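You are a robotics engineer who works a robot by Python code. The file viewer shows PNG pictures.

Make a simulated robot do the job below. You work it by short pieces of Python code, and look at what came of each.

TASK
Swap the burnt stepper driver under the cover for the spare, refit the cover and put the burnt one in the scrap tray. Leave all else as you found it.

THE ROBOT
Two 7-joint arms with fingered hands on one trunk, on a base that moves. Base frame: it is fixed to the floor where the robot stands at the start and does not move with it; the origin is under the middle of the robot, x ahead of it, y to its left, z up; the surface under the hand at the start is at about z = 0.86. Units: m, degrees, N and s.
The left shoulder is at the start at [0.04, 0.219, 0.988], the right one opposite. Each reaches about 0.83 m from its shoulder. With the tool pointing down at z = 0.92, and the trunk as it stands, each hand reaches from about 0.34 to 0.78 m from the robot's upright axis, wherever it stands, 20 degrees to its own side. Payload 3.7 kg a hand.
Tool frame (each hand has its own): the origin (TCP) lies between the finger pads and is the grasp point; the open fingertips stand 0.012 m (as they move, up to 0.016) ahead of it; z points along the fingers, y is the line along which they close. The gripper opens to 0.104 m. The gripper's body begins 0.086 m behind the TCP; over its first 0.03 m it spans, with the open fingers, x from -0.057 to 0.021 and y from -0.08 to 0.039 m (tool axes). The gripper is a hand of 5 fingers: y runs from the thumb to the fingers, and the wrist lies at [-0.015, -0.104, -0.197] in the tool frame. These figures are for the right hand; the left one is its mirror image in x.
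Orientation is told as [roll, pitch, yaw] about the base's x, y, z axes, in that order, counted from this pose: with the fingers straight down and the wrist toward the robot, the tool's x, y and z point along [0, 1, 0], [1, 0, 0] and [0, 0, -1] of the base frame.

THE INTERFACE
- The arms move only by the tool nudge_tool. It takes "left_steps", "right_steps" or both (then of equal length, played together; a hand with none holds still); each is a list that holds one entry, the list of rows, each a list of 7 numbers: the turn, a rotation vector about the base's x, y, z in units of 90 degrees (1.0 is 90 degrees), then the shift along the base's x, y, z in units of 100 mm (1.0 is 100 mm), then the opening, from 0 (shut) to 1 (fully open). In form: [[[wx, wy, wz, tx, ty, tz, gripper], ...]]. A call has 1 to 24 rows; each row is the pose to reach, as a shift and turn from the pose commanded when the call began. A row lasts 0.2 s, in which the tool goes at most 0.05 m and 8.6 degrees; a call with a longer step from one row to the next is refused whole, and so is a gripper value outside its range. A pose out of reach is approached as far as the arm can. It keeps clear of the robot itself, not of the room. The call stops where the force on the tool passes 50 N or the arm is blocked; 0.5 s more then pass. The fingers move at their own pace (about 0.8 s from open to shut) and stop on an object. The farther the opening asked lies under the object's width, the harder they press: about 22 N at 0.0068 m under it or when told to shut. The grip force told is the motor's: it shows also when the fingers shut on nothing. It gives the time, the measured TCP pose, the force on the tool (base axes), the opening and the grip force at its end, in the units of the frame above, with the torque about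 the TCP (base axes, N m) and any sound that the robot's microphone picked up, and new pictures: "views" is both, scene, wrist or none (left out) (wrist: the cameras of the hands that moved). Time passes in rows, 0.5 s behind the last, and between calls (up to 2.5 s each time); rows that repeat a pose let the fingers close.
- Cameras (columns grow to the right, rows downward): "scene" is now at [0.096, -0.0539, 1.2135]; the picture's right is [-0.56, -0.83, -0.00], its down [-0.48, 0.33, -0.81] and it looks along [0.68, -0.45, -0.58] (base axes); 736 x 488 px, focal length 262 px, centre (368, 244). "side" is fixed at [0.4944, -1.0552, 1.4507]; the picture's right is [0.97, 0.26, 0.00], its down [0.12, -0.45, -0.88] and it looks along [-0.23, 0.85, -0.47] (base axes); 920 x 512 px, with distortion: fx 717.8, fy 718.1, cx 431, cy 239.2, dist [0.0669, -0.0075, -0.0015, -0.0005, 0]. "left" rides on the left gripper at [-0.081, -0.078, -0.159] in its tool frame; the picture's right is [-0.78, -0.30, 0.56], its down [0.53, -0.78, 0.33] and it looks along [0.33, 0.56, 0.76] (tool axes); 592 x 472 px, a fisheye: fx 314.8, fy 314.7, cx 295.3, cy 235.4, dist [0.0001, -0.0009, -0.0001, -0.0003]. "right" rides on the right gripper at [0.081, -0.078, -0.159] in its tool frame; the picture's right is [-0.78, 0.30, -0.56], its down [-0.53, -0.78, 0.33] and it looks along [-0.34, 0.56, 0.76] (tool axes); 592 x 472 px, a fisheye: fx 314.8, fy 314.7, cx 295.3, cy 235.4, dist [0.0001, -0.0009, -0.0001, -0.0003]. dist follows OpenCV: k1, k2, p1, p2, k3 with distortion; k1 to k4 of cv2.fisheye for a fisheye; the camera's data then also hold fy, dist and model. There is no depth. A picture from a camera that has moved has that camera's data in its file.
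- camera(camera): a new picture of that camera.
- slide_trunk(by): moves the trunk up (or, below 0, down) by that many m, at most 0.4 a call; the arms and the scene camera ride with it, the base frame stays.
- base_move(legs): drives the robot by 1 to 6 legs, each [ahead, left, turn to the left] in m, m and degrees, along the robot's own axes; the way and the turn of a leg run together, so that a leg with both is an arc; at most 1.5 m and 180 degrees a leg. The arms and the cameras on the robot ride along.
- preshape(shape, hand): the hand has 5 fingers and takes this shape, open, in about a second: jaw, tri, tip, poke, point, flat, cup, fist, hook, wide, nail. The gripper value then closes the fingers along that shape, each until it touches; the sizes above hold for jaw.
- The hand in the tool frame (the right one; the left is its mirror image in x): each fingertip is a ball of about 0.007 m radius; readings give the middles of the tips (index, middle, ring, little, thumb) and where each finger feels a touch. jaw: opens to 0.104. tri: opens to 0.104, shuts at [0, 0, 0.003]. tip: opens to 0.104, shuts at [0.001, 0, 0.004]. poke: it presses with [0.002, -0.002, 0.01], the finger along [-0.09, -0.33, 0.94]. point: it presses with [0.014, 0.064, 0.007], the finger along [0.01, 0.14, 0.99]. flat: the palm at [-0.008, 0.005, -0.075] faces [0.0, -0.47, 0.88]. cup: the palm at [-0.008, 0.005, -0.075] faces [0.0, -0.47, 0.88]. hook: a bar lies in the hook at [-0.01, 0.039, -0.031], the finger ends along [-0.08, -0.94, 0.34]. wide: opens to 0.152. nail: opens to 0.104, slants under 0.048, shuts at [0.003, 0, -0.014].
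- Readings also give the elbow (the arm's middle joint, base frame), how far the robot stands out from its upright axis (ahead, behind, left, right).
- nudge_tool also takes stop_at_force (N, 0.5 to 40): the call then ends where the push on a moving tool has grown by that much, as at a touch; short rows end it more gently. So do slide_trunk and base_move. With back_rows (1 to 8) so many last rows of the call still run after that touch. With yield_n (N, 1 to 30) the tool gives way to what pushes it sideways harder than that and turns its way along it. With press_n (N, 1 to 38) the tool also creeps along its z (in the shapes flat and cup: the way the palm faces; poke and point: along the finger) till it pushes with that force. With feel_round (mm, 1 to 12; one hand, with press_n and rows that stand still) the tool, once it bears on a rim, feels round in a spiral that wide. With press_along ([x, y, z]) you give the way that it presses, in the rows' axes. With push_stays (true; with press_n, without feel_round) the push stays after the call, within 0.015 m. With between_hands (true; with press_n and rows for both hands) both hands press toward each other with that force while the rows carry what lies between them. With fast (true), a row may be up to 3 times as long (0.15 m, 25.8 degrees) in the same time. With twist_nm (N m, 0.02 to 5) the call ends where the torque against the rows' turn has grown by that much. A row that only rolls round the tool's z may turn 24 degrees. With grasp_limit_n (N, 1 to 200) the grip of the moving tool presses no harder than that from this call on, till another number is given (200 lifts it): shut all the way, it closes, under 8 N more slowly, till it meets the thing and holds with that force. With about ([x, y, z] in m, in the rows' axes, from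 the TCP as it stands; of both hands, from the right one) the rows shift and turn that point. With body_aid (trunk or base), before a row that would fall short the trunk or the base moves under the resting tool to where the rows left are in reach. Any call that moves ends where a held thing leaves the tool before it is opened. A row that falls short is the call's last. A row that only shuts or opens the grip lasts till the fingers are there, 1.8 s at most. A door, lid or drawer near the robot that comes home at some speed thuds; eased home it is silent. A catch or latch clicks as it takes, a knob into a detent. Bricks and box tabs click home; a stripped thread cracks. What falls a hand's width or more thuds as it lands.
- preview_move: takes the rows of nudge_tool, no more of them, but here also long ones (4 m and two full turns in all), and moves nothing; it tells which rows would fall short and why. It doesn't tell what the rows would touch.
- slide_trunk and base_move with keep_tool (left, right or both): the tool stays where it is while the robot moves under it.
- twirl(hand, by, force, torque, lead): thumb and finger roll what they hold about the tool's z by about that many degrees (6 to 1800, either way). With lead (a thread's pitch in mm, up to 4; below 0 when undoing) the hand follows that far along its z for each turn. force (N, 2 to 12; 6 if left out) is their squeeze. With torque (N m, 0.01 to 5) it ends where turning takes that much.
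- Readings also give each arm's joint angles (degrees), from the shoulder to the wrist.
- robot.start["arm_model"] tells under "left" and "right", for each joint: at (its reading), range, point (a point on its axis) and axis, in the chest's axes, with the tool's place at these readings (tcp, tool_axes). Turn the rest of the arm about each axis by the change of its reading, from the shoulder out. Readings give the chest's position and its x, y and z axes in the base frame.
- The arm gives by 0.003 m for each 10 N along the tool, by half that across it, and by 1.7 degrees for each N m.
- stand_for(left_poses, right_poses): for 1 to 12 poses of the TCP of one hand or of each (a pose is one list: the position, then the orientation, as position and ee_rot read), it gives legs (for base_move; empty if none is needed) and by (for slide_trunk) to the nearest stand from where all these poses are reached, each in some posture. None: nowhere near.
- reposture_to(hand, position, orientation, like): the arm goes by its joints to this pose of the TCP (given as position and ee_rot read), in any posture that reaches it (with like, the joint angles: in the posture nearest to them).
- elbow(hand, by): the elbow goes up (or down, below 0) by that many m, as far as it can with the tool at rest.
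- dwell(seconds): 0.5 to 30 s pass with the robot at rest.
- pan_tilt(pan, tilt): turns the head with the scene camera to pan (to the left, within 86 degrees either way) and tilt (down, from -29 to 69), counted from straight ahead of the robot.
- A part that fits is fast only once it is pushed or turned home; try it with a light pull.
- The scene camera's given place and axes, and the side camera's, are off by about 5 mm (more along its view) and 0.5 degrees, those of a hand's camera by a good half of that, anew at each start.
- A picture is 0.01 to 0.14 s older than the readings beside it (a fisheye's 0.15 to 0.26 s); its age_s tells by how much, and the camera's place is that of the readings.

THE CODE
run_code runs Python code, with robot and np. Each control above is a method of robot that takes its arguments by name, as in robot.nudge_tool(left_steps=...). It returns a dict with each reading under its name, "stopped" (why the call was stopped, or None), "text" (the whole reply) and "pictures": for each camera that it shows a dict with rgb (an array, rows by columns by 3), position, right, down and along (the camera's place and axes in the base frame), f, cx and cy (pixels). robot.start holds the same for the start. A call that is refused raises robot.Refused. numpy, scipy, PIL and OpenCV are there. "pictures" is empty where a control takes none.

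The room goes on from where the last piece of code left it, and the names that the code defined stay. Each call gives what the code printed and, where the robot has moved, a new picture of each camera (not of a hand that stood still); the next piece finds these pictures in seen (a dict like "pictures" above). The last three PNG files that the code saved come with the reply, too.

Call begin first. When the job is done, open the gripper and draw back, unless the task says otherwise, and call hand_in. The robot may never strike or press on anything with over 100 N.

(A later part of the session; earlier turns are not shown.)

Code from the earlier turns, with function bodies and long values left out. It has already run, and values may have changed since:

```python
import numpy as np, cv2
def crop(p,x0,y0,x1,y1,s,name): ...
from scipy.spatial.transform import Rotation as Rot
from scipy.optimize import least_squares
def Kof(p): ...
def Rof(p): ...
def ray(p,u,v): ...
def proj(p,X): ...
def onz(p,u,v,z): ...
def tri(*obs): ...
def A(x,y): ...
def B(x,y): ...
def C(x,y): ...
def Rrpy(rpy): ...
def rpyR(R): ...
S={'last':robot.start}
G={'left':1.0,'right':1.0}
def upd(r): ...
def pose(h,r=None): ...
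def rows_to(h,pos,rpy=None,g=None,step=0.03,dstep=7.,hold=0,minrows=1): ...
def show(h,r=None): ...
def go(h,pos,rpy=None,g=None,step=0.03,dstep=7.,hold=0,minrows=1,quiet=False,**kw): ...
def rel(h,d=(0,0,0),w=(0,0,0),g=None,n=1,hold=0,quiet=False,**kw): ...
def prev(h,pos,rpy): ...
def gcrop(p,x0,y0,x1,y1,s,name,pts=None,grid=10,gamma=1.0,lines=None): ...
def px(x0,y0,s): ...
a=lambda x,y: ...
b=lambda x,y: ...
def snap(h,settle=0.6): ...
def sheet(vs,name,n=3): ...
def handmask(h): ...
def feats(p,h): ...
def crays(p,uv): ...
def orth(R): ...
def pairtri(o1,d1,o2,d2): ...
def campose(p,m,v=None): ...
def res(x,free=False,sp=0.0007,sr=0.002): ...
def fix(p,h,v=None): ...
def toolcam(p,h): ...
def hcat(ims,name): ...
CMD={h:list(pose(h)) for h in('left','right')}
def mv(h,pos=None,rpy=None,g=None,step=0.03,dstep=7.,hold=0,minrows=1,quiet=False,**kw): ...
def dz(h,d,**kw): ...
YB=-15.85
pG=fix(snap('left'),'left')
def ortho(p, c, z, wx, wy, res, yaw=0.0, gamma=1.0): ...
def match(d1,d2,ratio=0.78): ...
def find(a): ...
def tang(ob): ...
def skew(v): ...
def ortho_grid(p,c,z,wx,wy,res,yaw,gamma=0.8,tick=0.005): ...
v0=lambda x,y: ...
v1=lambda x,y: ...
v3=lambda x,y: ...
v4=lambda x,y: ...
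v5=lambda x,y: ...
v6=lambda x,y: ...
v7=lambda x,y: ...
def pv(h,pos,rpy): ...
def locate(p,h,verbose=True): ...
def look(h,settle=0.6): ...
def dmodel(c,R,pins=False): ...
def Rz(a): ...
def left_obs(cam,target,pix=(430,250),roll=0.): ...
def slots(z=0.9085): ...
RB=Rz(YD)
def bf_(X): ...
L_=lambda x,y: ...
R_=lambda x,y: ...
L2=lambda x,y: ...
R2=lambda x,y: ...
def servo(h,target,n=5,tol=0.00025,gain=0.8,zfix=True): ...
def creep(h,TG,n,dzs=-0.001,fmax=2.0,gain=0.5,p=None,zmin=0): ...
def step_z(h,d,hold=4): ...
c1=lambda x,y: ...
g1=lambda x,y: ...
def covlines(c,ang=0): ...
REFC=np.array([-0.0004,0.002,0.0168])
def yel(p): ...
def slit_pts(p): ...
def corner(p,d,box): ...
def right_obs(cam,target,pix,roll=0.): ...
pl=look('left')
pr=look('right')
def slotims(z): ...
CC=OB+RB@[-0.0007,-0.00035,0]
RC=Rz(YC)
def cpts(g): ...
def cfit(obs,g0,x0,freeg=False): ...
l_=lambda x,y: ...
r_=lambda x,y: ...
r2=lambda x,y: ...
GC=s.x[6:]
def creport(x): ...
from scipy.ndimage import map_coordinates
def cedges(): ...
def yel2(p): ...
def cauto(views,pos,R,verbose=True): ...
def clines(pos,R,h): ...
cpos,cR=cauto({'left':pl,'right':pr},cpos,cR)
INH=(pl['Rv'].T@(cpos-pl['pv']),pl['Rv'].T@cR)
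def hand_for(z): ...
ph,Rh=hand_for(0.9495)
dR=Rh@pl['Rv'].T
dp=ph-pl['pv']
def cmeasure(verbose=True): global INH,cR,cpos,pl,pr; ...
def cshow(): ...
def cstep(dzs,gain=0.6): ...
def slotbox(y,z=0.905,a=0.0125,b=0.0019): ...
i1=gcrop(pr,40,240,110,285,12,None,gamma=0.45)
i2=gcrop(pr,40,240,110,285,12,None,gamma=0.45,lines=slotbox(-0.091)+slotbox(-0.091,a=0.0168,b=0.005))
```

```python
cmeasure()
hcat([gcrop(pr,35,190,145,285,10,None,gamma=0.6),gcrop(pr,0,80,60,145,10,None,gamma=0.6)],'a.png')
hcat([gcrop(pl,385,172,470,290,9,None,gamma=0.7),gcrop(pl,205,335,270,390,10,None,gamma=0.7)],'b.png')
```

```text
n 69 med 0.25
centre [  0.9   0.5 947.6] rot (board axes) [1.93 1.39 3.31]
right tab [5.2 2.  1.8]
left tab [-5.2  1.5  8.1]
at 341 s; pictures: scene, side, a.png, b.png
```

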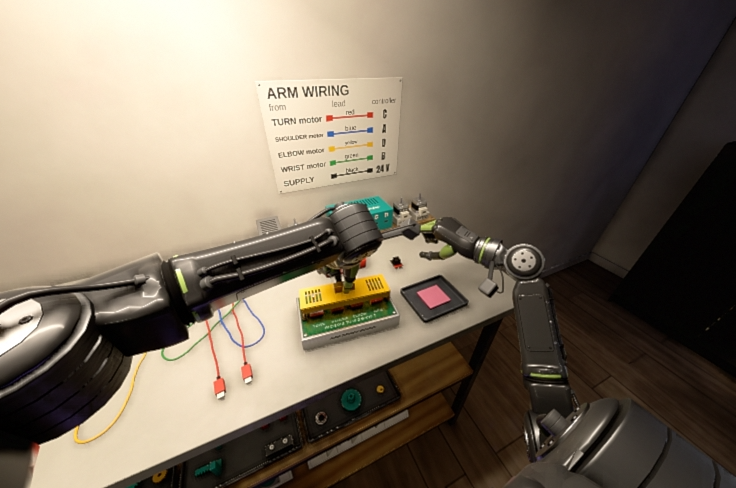

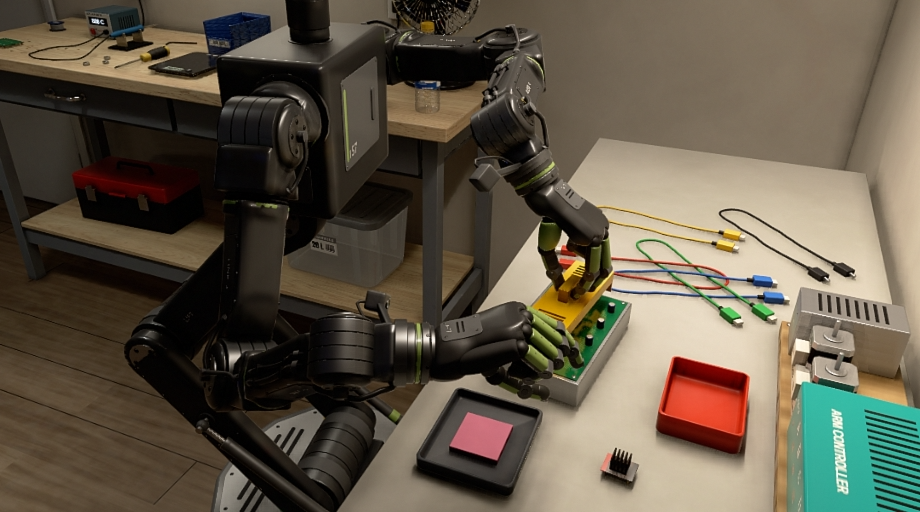

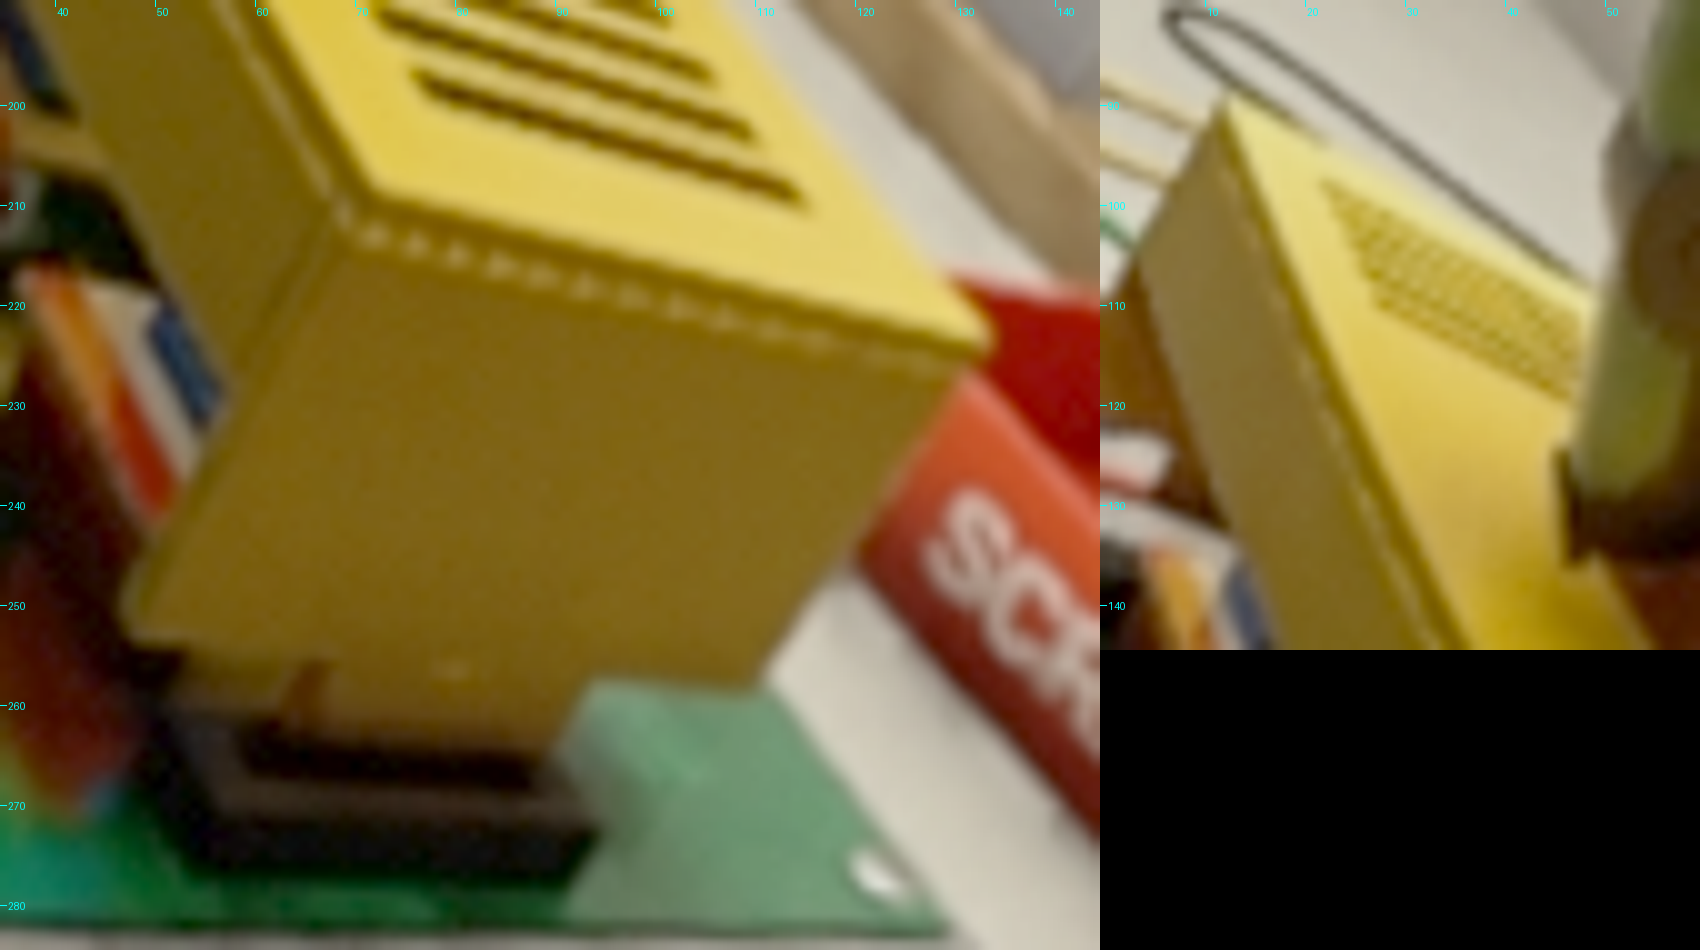

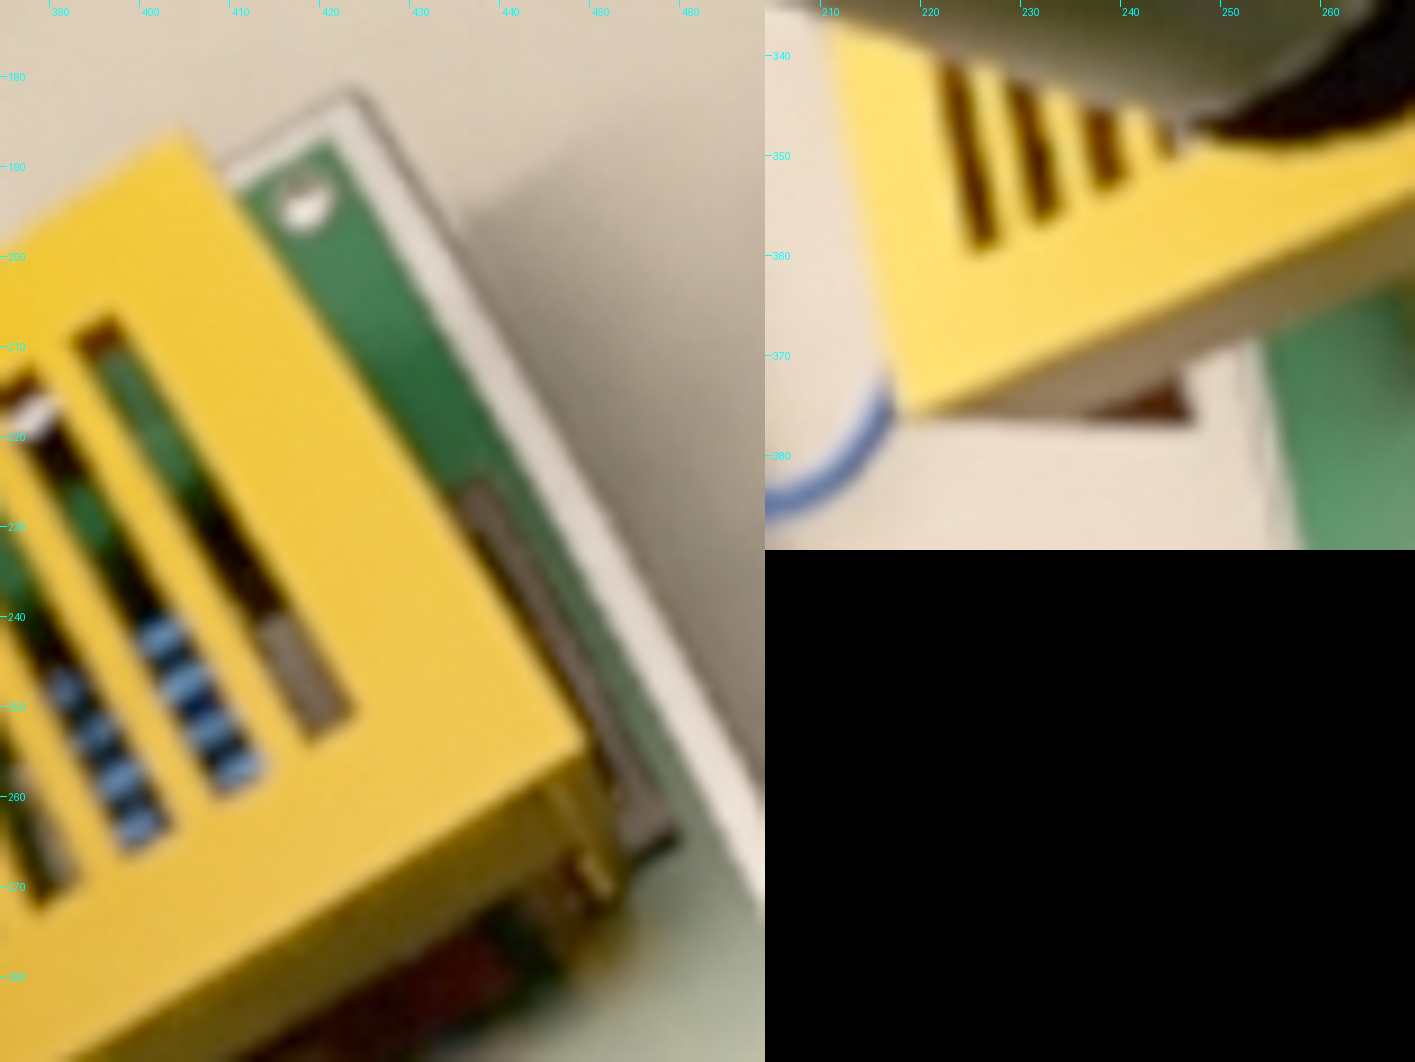

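```python
def track(n,dt=0.7):
    for k in range(n):
        q=snap('left',dt); r=S['last']
        print(corner(q,(0.2,-1),(380,170,440,210)),corner(q,(-0.8,1),(205,350,235,390)),r['left_opening'],r['left_gripper_force'],r.get('left_mean force'),[t[1] for t in r['left_fingertips']])
r=dz('left',0.003,hold=2)
track(6)
r=mv('left',hold=4,grasp_limit_n=12)
track(10)
```

```text
left pos [0.464, -0.2398, 0.9634] rot [1.0, -0.7, -11.9] F [-0.4, 0.2, 0.1] T [-0.01, 0.0, 0.0] open 0.0107 gf 21.9 stop None
   err mm [ 0.9 -0.9  1. ] meanF [0.31, -0.11, -0.88] [('left_touch', [[-0.008, 0.0062, 0.0029], [0.0098, 0.0089, 0.0041], None, None, [0.0008, -0.0071, 0.0017]])]
[417.125 192.625] [219.375 363.125] 0.0107 21.7 [0.27, -0.22, -0.46] [0.0103, 0.012, -0.0045, -0.0056, -0.0121]
[414.125 190.125] [219.375 365.875] 0.0104 22.1 [-0.24, -0.01, -0.84] [0.0104, 0.012, -0.0045, -0.0056, -0.0118]
[414.125 190.125] [219.375 365.875] 0.0104 21.9 [-0.06, -0.26, -0.29] [0.0104, 0.012, -0.0045, -0.0056, -0.0118]
[414.125 190.125] [219.375 365.875] 0.0104 22.3 [0.03, 0.19, -0.84] [0.0104, 0.012, -0.0045, -0.0056, -0.0118]
[411.625 187.375] [221.375 369.875] 0.0103 22.3 [0.05, -0.07, -0.27] [0.0104, 0.0113, -0.0045, -0.0056, -0.0118]
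[410.875 187.125] [221.875 370.625] 0.0103 21.6 [0.2, 0.29, -0.57] [0.0104, 0.0113, -0.0045, -0.0056, -0.0118]
left pos [0.464, -0.2398, 0.9632] rot [1.0, -0.7, -11.9] F [0.1, -0.1, 0.0] T [-0.05, 0.01, -0.03] open 0.0115 gf 11.9 stop None
   err mm [ 0.9 -0.9  0.8] meanF [-0.12, 0.1, -0.8] [('left_touch', [[-0.0079, 0.0076, 0.0035], [0.009, 0.007, 0.004], None, None, [-0.0007, -0.0064, 0.0028]])]
[403.875 181.875] [225.125 376.125] 0.0121 12.1 [0.44, -0.12, -0.42] [0.0124, 0.012, -0.0044, -0.0056, -0.0118]
[403.875 181.875] [225.125 376.125] 0.0116 11.6 [-0.31, -0.13, -0.38] [0.0124, 0.0136, -0.0044, -0.0056, -0.0123]
[405.875 183.875] [223.125 373.875] 0.0116 12.0 [0.13, 0.12, -0.51] [0.0124, 0.0136, -0.0044, -0.0056, -0.0123]
[405.875 183.875] [223.375 374.125] 0.0116 11.8 [0.08, -0.16, -0.48] [0.0124, 0.0136, -0.0044, -0.0056, -0.0123]
[405.875 183.875] [223.125 373.875] 0.0116 11.9 [-0.12, -0.01, -0.77] [0.0124, 0.0136, -0.0044, -0.0056, -0.0123]
[411.875 190.625] [218.375 366.875] 0.0126 12.0 [0.13, 0.17, -0.3] [0.0112, 0.0136, -0.0044, -0.0056, -0.0118]
[413.375 191.625] [218.375 365.875] 0.0127 11.8 [0.06, 0.14, -0.62] [0.0113, 0.0136, -0.0044, -0.0056, -0.0125]
[413.125 190.625] [218.375 365.875] 0.0127 12.2 [0.3, -0.27, -0.77] [0.0113, 0.0136, -0.0044, -0.0056, -0.0125]
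[412.875 190.625] [218.625 366.125] 0.0127 11.7 [-0.13, -0.12, -0.49] [0.0113, 0.0136, -0.0044, -0.0056, -0.0125]
[413.125 190.625] [218.625 366.125] 0.0126 12.5 [-0.18, 0.24, -0.65] [0.0123, 0.0131, -0.0044, -0.0056, -0.0122]
at 354 s; pictures: scene, left, side
```

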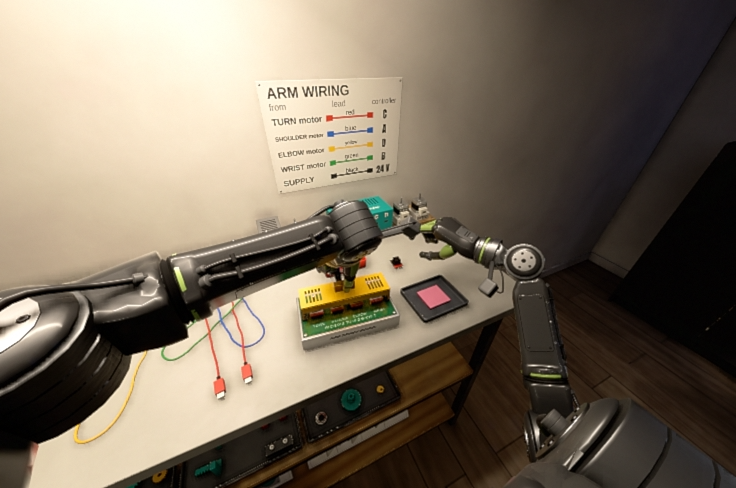

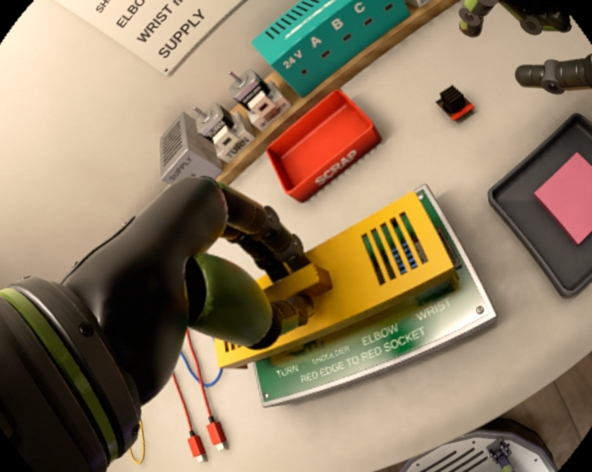

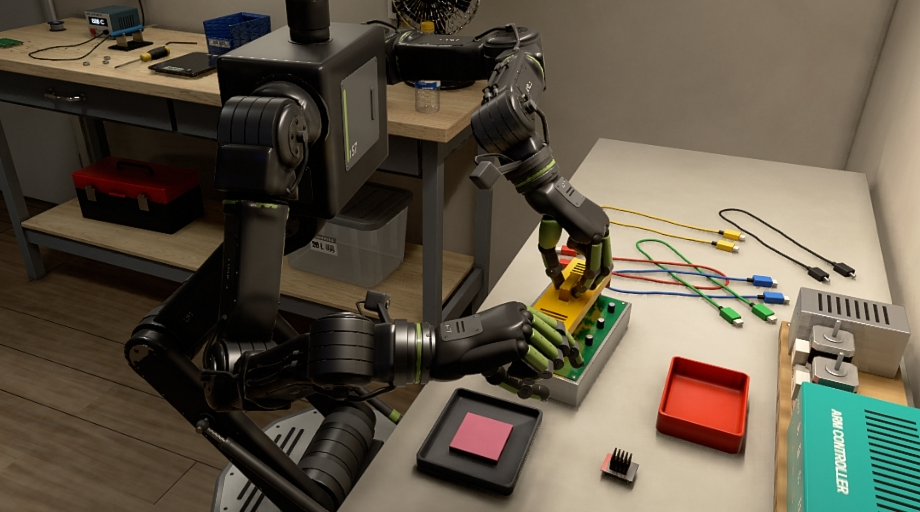

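```python
r=mv('left',hold=3,grasp_limit_n=200)
r=dz('left',0.06,step=0.01)
r=mv('left',[0.48,0.0,1.03],[0,0,YB],step=0.02)
r=mv('left',[0.54,0.39,1.02],step=0.02)
r=mv('left',[0.54,0.39,0.925],step=0.012,hold=1)
for k in range(18):
    r=dz('left',-0.001,hold=2,quiet=True); f=r['left_mean force']; print(CMD['left'][0][2].round(4),r['left_position'],f)
    if f[2]>0.3: break
p1=snap('left')
gcrop(toolcam(p1,'left'),200,170,470,400,3.3,'a.png',gamma=0.7,grid=20,lines=covlines(REFC,0.2))
```

```text
left pos [0.464, -0.2398, 0.9632] rot [1.0, -0.7, -11.9] F [0.3, -0.3, -0.1] T [0.01, 0.0, 0.01] open 0.011 gf 22.0 stop None
   err mm [ 0.9 -0.9  0.8] meanF [0.11, -0.11, -0.72] [('left_touch', [[-0.0083, 0.0076, 0.003], [0.0084, 0.0086, 0.0036], None, None, [-0.0012, -0.0059, 0.0017]])]
left pos [0.463, -0.2397, 1.0231] rot [1.0, -0.7, -11.9] F [-0.1, -0.5, 0.0] T [-0.02, -0.01, -0.02] open 0.0111 gf 22.2 stop None
   err mm [-0.1 -0.8  0.7] meanF None [('left_touch', [[-0.0079, 0.0064, 0.0027], [0.009, 0.0081, 0.0025], None, None, [0.0001, -0.0064, 0.0018]])]
left pos [0.4811, 0.0008, 1.0305] rot [0.2, 0.0, -15.7] F [0.0, -0.2, -1.4] T [-0.01, 0.0, -0.01] open 0.0111 gf 21.9 stop None
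   err mm [1.1 0.8 0.5] meanF None [('left_touch', [[-0.0081, 0.0066, 0.0028], [0.008, 0.0078, 0.0031], None, None, [0.0002, -0.0065, 0.0016]])]
left pos [0.5399, 0.3914, 1.0212] rot [-0.2, 0.2, -15.7] F [0.3, 0.7, -0.3] T [-0.03, -0.01, 0.01] open 0.0111 gf 22.0 stop None
   err mm [-0.1  1.4  1.2] meanF None [('left_touch', [[-0.0084, 0.007, 0.0031], [0.0102, 0.0075, 0.0043], None, None, [-0.0001, -0.0065, 0.002]])]
left pos [0.5423, 0.3906, 0.9258] rot [-0.3, 0.2, -15.7] F [-0.1, 0.5, -0.5] T [-0.01, 0.01, 0.0] open 0.0111 gf 22.3 stop None
   err mm [2.3 0.6 0.8] meanF None [('left_touch', [[-0.0078, 0.0074, 0.003], [0.0105, 0.0083, 0.0037], None, None, [-0.0003, -0.007, 0.0017]])]
0.924 [0.543, 0.3905, 0.9244] [-0.02, -0.22, -0.5]
0.923 [0.5409, 0.3916, 0.9231] [-0.06, -0.37, -0.83]
0.922 [0.5402, 0.3922, 0.9206] [0.21, 0.04, -0.93]
0.921 [0.5406, 0.3917, 0.9202] [-0.45, 0.34, -0.82]
0.92 [0.5405, 0.3909, 0.9203] [-0.17, 0.24, -1.22]
0.919 [0.54, 0.3909, 0.9199] [-0.1, 0.2, -0.72]
0.918 [0.5413, 0.3909, 0.9186] [0.31, -0.72, -0.14]
0.917 [0.5397, 0.3909, 0.9165] [0.05, -0.31, -0.31]
0.916 [0.5404, 0.3904, 0.9155] [-0.05, -0.02, -0.64]
0.915 [0.5401, 0.3908, 0.9158] [-0.31, -0.06, -0.7]
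0.914 [0.5411, 0.3894, 0.914] [0.0, 0.04, -0.68]
0.913 [0.5399, 0.389, 0.9123] [-0.11, 0.15, 0.03]
0.912 [0.5389, 0.3901, 0.9136] [-0.13, -0.22, 0.51]
at 377 s; pictures: scene, left, side, a.png
```

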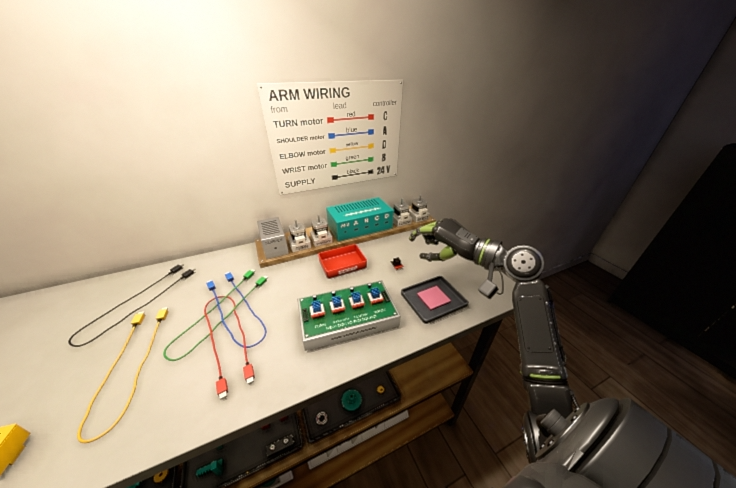

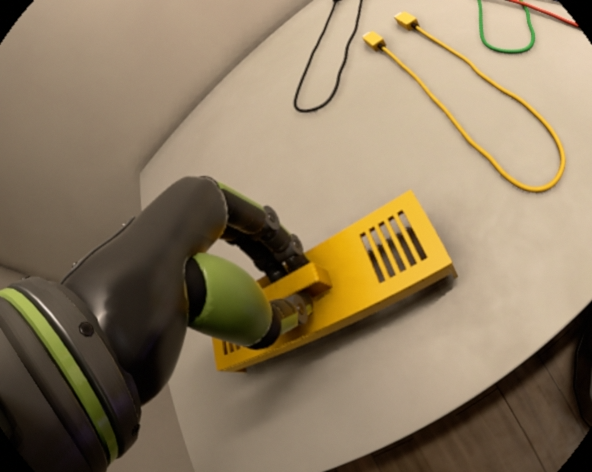

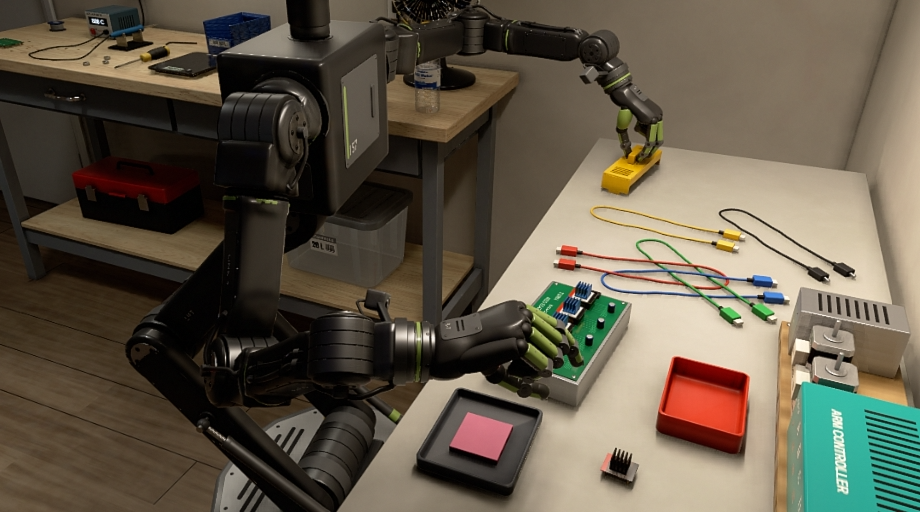

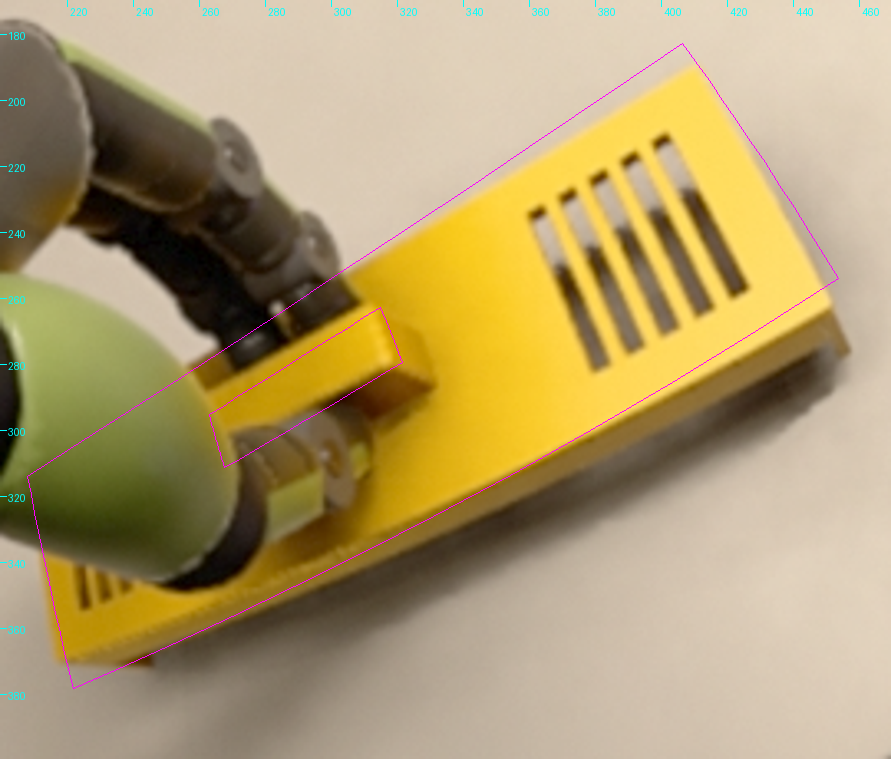

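```python
r=mv('left',CMD['left'][0]+[0,0,0.001],g=0.35,hold=4)
def tablefit(p,z):
    tc=toolcam(p,'left'); FR=onz(tc,*corner(p,(0.2,-1),(380,165,445,215)),z); NL=onz(tc,*corner(p,(-0.8,1),(200,350,240,395)),z)
    d=NL-FR; return (FR+NL)/2,np.degrees(np.arctan2(d[1],d[0])),np.linalg.norm(d)
print('ref',tablefit(pG['raw'],0.0155))
c0,a0,l0=tablefit(pG['raw'],0.0155)
for k in range(2):
    q=snap('left'); c,a,l=tablefit(q,0.0155); print(c,a,l)
    mv('left',CMD['left'][0]+CMD['left'][1]@np.r_[(c-c0)[:2],0],Rz(-(a-a0))@CMD['left'][1],minrows=2,hold=2)
q=snap('left'); print(tablefit(q,0.0155))
r=mv('left',g=0.22,hold=2)
r=mv('left',g=0.0,hold=5); print(r['left_fingertips'])
r=dz('left',0.012,step=0.003,hold=2)
track(10)
gcrop(toolcam(snap('left'),'left'),200,170,470,400,3.3,'a.png',gamma=0.7,grid=20,lines=covlines(REFC,0.2))
```

```text
left pos [0.5412, 0.3893, 0.9118] rot [-0.2, 0.2, -15.7] F [0.4, -0.7, -0.5] T [0.0, 0.02, -0.03] open 0.0373 gf 0.1 stop None
   err mm [ 1.2 -0.7 -1.2] meanF [0.06, 0.06, 0.3] []
ref (array([-0.0013,  0.0012,  0.0155]), np.float64(-16.551512647650164), np.float64(0.19450379588327465))
[0.0013 0.0007 0.0155] -13.062412640593251 0.19420280128294107
left pos [0.5413, 0.3934, 0.912] rot [-0.3, 0.2, -19.3] F [0.6, -0.2, -0.1] T [0.03, 0.02, 0.01] open 0.0373 gf 0.0 stop None
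   err mm [ 1.1  0.7 -1. ] meanF [-0.21, -0.22, -0.17] []
[-0.0011  0.0011  0.0155] -16.517234330416354 0.19472348324185407
left pos [0.5413, 0.3932, 0.9121] rot [-0.3, 0.2, -19.3] F [-0.2, 0.9, 0.2] T [0.0, 0.01, 0.01] open 0.0373 gf 0.0 stop None
   err mm [ 1.1  0.3 -0.9] meanF [-0.3, -0.42, 0.19] []
(array([-0.0014,  0.0008,  0.0155]), np.float64(-16.57996925174686), np.float64(0.19432483339639733))
left pos [0.5413, 0.3932, 0.9121] rot [-0.3, 0.2, -19.3] F [-0.4, -0.2, 0.9] T [-0.01, -0.03, 0.0] open 0.021 gf 0.0 stop None
   err mm [ 1.1  0.3 -0.9] meanF [0.08, -0.1, -0.05] []
left pos [0.5413, 0.3932, 0.9121] rot [-0.3, 0.2, -19.3] F [0.4, -0.2, -0.3] T [-0.01, -0.03, 0.01] open 0.0078 gf 21.9 stop None
   err mm [ 1.1  0.3 -0.9] meanF [0.15, -0.11, 0.15] [('left_touch', [[-0.0091, 0.008, 0.0028], [0.0086, 0.0072, 0.0046], None, None, [0.0006, -0.0073, 0.0031]])]
[[-0.0093, 0.0118, 0.004], [0.01, 0.0113, 0.0044], [0.026, -0.0061, -0.0618], [0.0372, -0.0084, -0.067], [0.0, -0.0111, 0.0031]]
left pos [0.5409, 0.3933, 0.9247] rot [-0.3, 0.2, -19.3] F [0.1, -0.8, -0.6] T [0.04, -0.02, 0.0] open 0.0069 gf 22.6 stop None
   err mm [ 0.7  0.4 -0.3] meanF [-0.01, 0.02, -0.36] [('left_touch', [[-0.009, 0.0062, 0.0023], [0.0047, 0.0067, 0.0038], None, None, [-0.001, -0.0067, 0.0028]])]
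[397.625 177.375] [225.125 385.875] 0.0083 22.2 [-0.37, 0.37, -0.43] [0.0119, 0.0075, -0.0039, -0.005, -0.0121]
[394.625 171.375] [231.375 389.375] 0.0076 22.3 [0.23, -0.34, -0.56] [0.0121, 0.0093, -0.0039, -0.005, -0.0121]
[395.375 171.625] [231.125 388.125] 0.0076 22.1 [-0.05, -0.07, -0.98] [0.0121, 0.0103, -0.0039, -0.005, -0.0121]
[399.875 174.375] [228.375 383.875] 0.0077 21.9 [-0.16, -0.39, -0.22] [0.0111, 0.0103, -0.0039, -0.005, -0.0124]
[402.875 176.125] [227.375 381.625] 0.008 22.1 [0.18, -0.04, -0.48] [0.0111, 0.0103, -0.0039, -0.005, -0.0124]
[401.625 175.875] [227.625 381.625] 0.008 22.3 [-0.09, -0.14, -0.48] [0.0111, 0.0103, -0.0039, -0.005, -0.0124]
[406.375 181.125] [222.125 377.875] 0.0066 21.8 [-0.16, 0.09, -0.51] [0.0101, 0.0105, -0.0039, -0.005, -0.0119]
[412.875 186.375] [219.875 372.625] 0.0067 22.2 [-0.3, 0.04, -0.45] [0.0105, 0.0112, -0.0039, -0.005, -0.0119]
[412.875 186.875] [219.125 371.875] 0.0065 21.4 [0.01, 0.39, -0.77] [0.0102, 0.0102, -0.0039, -0.005, -0.0119]
[415.625 187.625] [220.375 369.375] 0.0065 22.4 [-0.09, 0.02, -0.82] [0.0102, 0.0102, -0.0039, -0.005, -0.0119]
at 395 s; pictures: scene, left, side, a.png
```

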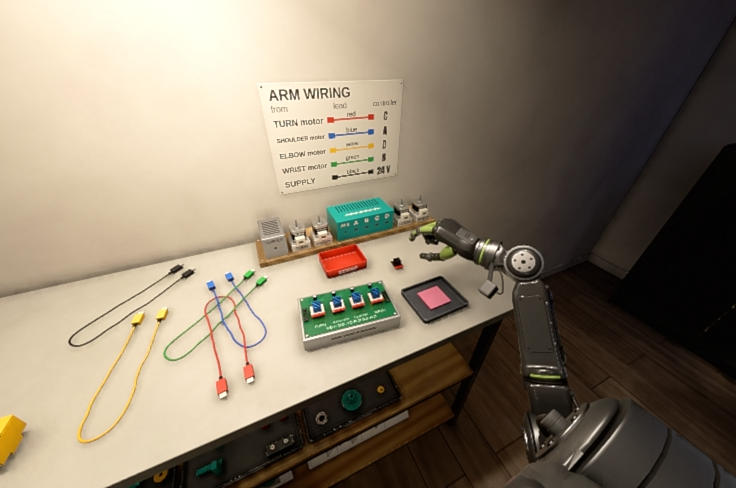

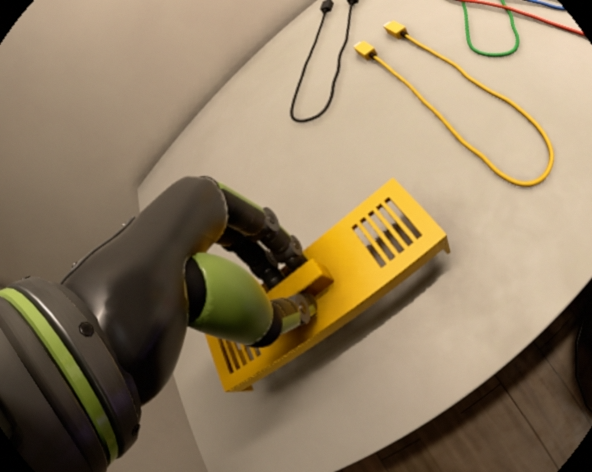

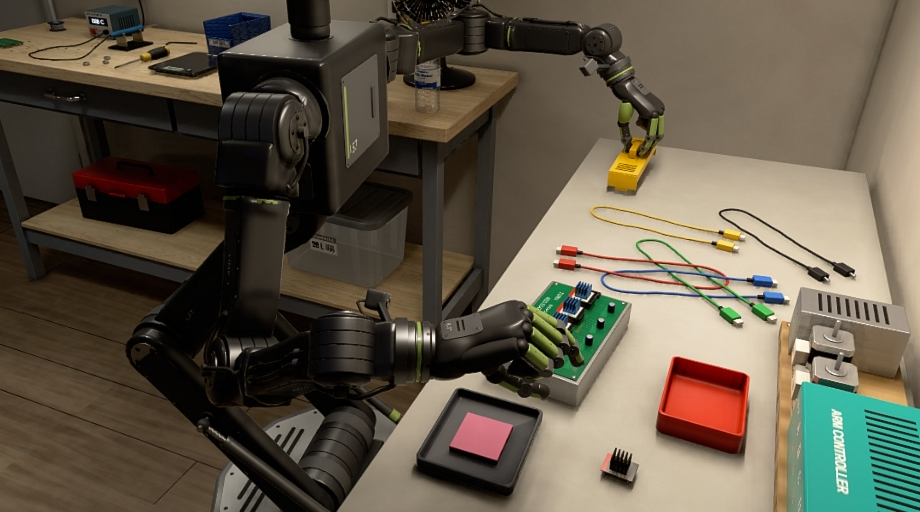

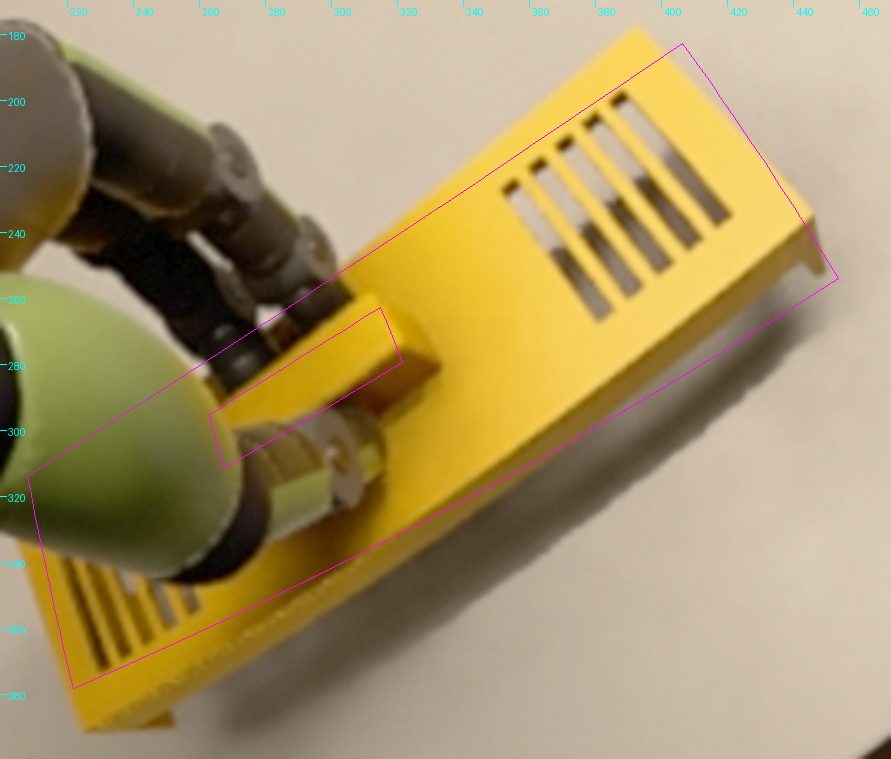

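```python
r=dz('left',-0.008,step=0.003,hold=1)
for k in range(10):
    r=dz('left',-0.001,hold=2,quiet=True); f=r['left_mean force']; print(CMD['left'][0][2].round(4),r['left_position'],f)
    if f[2]>0.3: break
r=mv('left',CMD['left'][0]+[0,0,0.001],g=0.35,hold=4)
r=dz('left',0.04,step=0.008,hold=1)
r=upd(robot.preshape(shape='tip',hand='left')); G['left']=1.0
r=mv('left',g=0.4,hold=4); print(r['left_fingertips'])
q=snap('left')
gcrop(toolcam(q,'left'),200,170,480,410,3.3,'a.png',gamma=0.7,grid=20,lines=covlines(REFC+[0,0,0.039],0.2))
```

```text
left pos [0.5403, 0.3941, 0.9155] rot [-0.3, 0.2, -19.3] F [0.1, -0.9, -0.5] T [0.03, 0.0, 0.02] open 0.0076 gf 22.1 stop None
   err mm [ 0.1  1.2 -1.5] meanF None [('left_touch', [[-0.0091, 0.0073, 0.0033], [0.0089, 0.0045, 0.0034], None, None, [0.001, -0.0077, 0.0031]])]
0.916 [0.541, 0.3919, 0.9165] [0.17, 0.02, -0.75]
0.915 [0.5409, 0.3932, 0.9151] [0.33, 0.12, -0.58]
0.914 [0.5413, 0.3925, 0.9145] [0.28, 0.25, -0.8]
0.913 [0.5414, 0.3936, 0.9133] [0.08, -0.38, -0.54]
0.912 [0.5409, 0.3936, 0.9121] [0.01, -0.05, 0.1]
0.911 [0.5412, 0.3932, 0.9119] [-0.09, 0.05, 2.11]
left pos [0.5413, 0.3919, 0.9115] rot [-0.3, 0.2, -19.3] F [-1.1, 0.0, 0.4] T [-0.03, 0.03, -0.02] open 0.0374 gf 0.0 stop None
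   err mm [ 1.1 -1.  -0.5] meanF [0.02, -0.11, 0.56] [('left_touch', [[-0.0129, 0.025, 0.0113], None, None, None, None])]
left pos [0.541, 0.3929, 0.9509] rot [-0.3, 0.2, -19.3] F [-0.1, 0.4, 0.7] T [0.03, 0.03, -0.02] open 0.0366 gf 0.1 stop None
   err mm [ 0.8 -0.  -1.1] meanF None []
left pos [0.541, 0.393, 0.9506] rot [-0.3, 0.2, -19.3] F [0.0, 0.3, -0.6] T [0.0, 0.02, -0.05] open 0.0418 gf 0.1 stop None
   err mm [ 0.8  0.1 -1.4] meanF [0.05, 0.16, 0.06] []
[[-0.0003, 0.0278, 0.0042], [0.0096, -0.0042, -0.0472], [0.0255, -0.0078, -0.0553], [0.0354, -0.0082, -0.0624], [0.0012, -0.0288, 0.0036]]
at 408 s; pictures: scene, left, side, a.png
```

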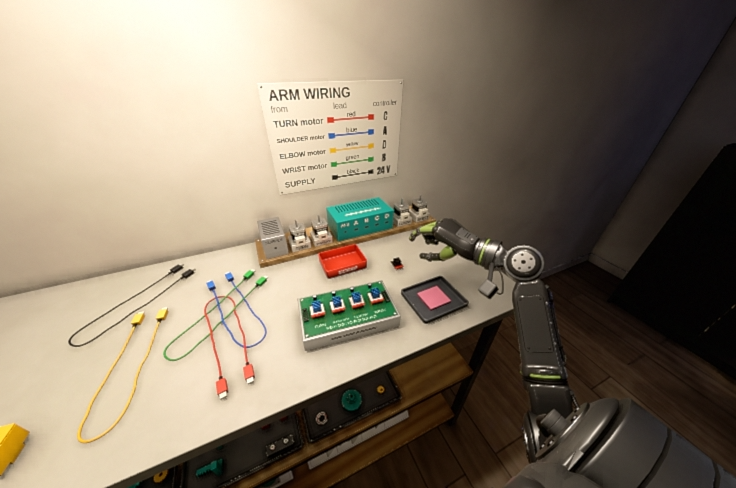

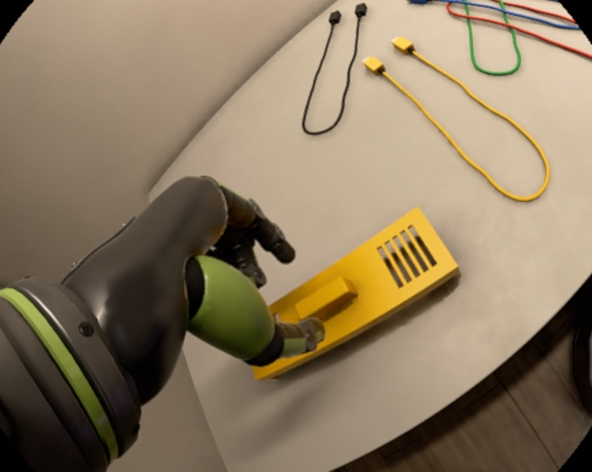

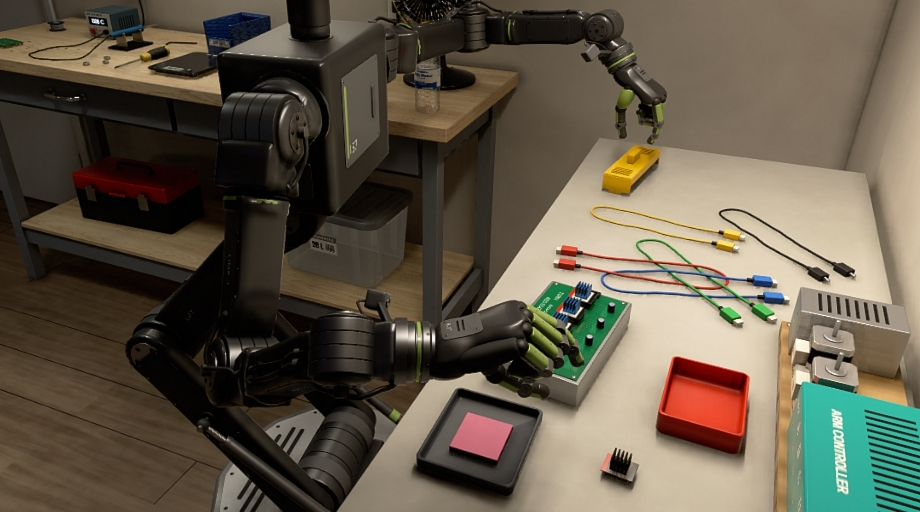

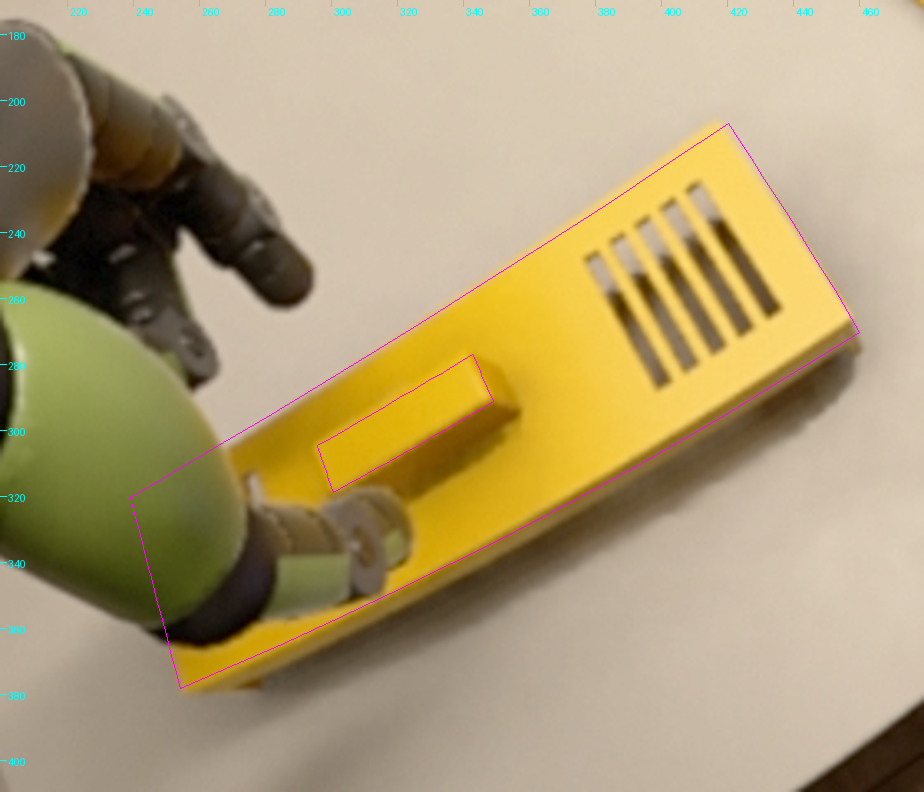

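```python
r=mv('left',[CMD['left'][0][0],CMD['left'][0][1],0.9142],g=0.33,step=0.007,hold=2)
cT=np.array([-0.001,-0.0003,0.0155])
for k in range(2):
    q=snap('left'); c,a,l=tablefit(q,0.0155); print(c,a,l)
    mv('left',CMD['left'][0]+CMD['left'][1]@np.r_[(c-cT)[:2],0],Rz(-(a-a0))@CMD['left'][1],minrows=2,hold=2)
q=snap('left'); print(tablefit(q,0.0155))
r=mv('left',g=0.22,hold=2)
r=mv('left',g=0.0,hold=5); print(r['left_fingertips'])
r=dz('left',0.012,step=0.003,hold=2)
track(10)
gcrop(toolcam(snap('left'),'left'),200,170,470,400,3.3,'a.png',gamma=0.7,grid=20,lines=covlines(REFC,0.2))
```

```text
left pos [0.5408, 0.3937, 0.9141] rot [-0.3, 0.2, -19.3] F [-0.2, 0.7, -0.2] T [0.0, -0.04, 0.02] open 0.0345 gf 0.1 stop None
   err mm [ 0.6  0.8 -0.1] meanF [0.07, -0.18, -0.18] []
[-0.0009  0.0004  0.0155] -17.967330309107204 0.19267137144320784
left pos [0.5425, 0.3926, 0.9141] rot [-0.3, 0.2, -18.3] F [0.2, -0.4, 1.0] T [0.02, 0.04, 0.0] open 0.0345 gf 0.0 stop None
   err mm [ 1.6 -0.2 -0.1] meanF [-0.07, -0.26, 0.27] []
[-0.0016 -0.0003  0.0155] -16.69878861134129 0.19312858448985576
left pos [0.5415, 0.3924, 0.9139] rot [-0.3, 0.2, -17.8] F [-0.8, 0.3, -1.3] T [-0.01, 0.01, -0.04] open 0.0345 gf 0.1 stop None
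   err mm [ 0.7  0.1 -0.3] meanF [-0.16, 0.3, -0.21] []
(array([-0.0009,  0.0005,  0.0155]), np.float64(-16.189963086233522), np.float64(0.19315378735879013))
left pos [0.5415, 0.3926, 0.9139] rot [-0.3, 0.2, -17.8] F [-0.3, 0.4, 0.3] T [0.04, -0.03, 0.04] open 0.0197 gf 0.2 stop None
   err mm [ 0.7  0.3 -0.3] meanF [-0.07, 0.15, -0.08] []
left pos [0.5415, 0.3926, 0.9136] rot [-0.3, 0.2, -17.8] F [-0.9, 0.0, -0.1] T [0.0, 0.05, -0.01] open 0.007 gf 21.6 stop None
   err mm [ 0.7  0.3 -0.6] meanF [0.03, 0.05, 0.06] [('left_touch', [[-0.0004, 0.0063, 0.0042], None, None, None, [0.0006, -0.0077, 0.0035]])]
[[-0.0008, 0.0096, 0.0042], [0.0084, -0.0028, -0.0587], [0.0252, -0.0063, -0.0644], [0.0361, -0.0063, -0.0698], [0.0001, -0.013, 0.0035]]
left pos [0.5407, 0.3935, 0.9272] rot [-0.3, 0.1, -17.8] F [-1.1, -0.6, -0.9] T [0.01, -0.02, 0.03] open 0.007 gf 21.6 stop None
   err mm [-0.1  1.2  1. ] meanF [0.18, -0.13, -0.89] [('left_touch', [[-0.0014, 0.0057, 0.0046], None, None, None, [0.0, -0.0083, 0.0031]])]
[408.875 187.125] [220.625 375.875] 0.007 22.3 [-0.02, 0.21, -0.37] [0.0096, -0.0018, -0.0052, -0.0055, -0.013]
[408.625 187.125] [220.625 375.875] 0.007 21.8 [-0.07, 0.28, -0.69] [0.0096, -0.0018, -0.0052, -0.0055, -0.013]
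[408.875 187.125] [220.625 375.875] 0.007 21.9 [0.09, -0.17, -0.58] [0.0096, -0.0018, -0.0052, -0.0055, -0.013]
[408.625 187.125] [220.125 375.625] 0.007 22.3 [0.27, 0.13, -0.43] [0.0096, -0.0018, -0.0052, -0.0055, -0.013]
[408.875 187.125] [220.125 375.625] 0.007 21.7 [-0.14, 0.26, -0.55] [0.0096, -0.0018, -0.0052, -0.0055, -0.013]
[408.875 187.125] [220.625 375.875] 0.007 22.4 [-0.19, -0.13, -0.6] [0.0096, -0.0018, -0.0052, -0.0055, -0.013]
[408.625 187.125] [220.625 375.875] 0.007 22.0 [-0.13, -0.01, -0.53] [0.0096, -0.0018, -0.0052, -0.0055, -0.013]
[408.875 187.125] [220.625 375.875] 0.007 22.5 [-0.07, 0.01, -0.6] [0.0096, -0.0018, -0.0052, -0.0055, -0.013]
[409.375 187.375] [220.625 375.875] 0.007 22.2 [0.13, 0.06, -0.72] [0.0096, -0.0018, -0.0052, -0.0055, -0.013]
[408.875 187.125] [220.625 375.875] 0.007 22.1 [-0.15, 0.06, -0.89] [0.0096, -0.0018, -0.0052, -0.0055, -0.013]
at 425 s; pictures: scene, left, side, a.png
```

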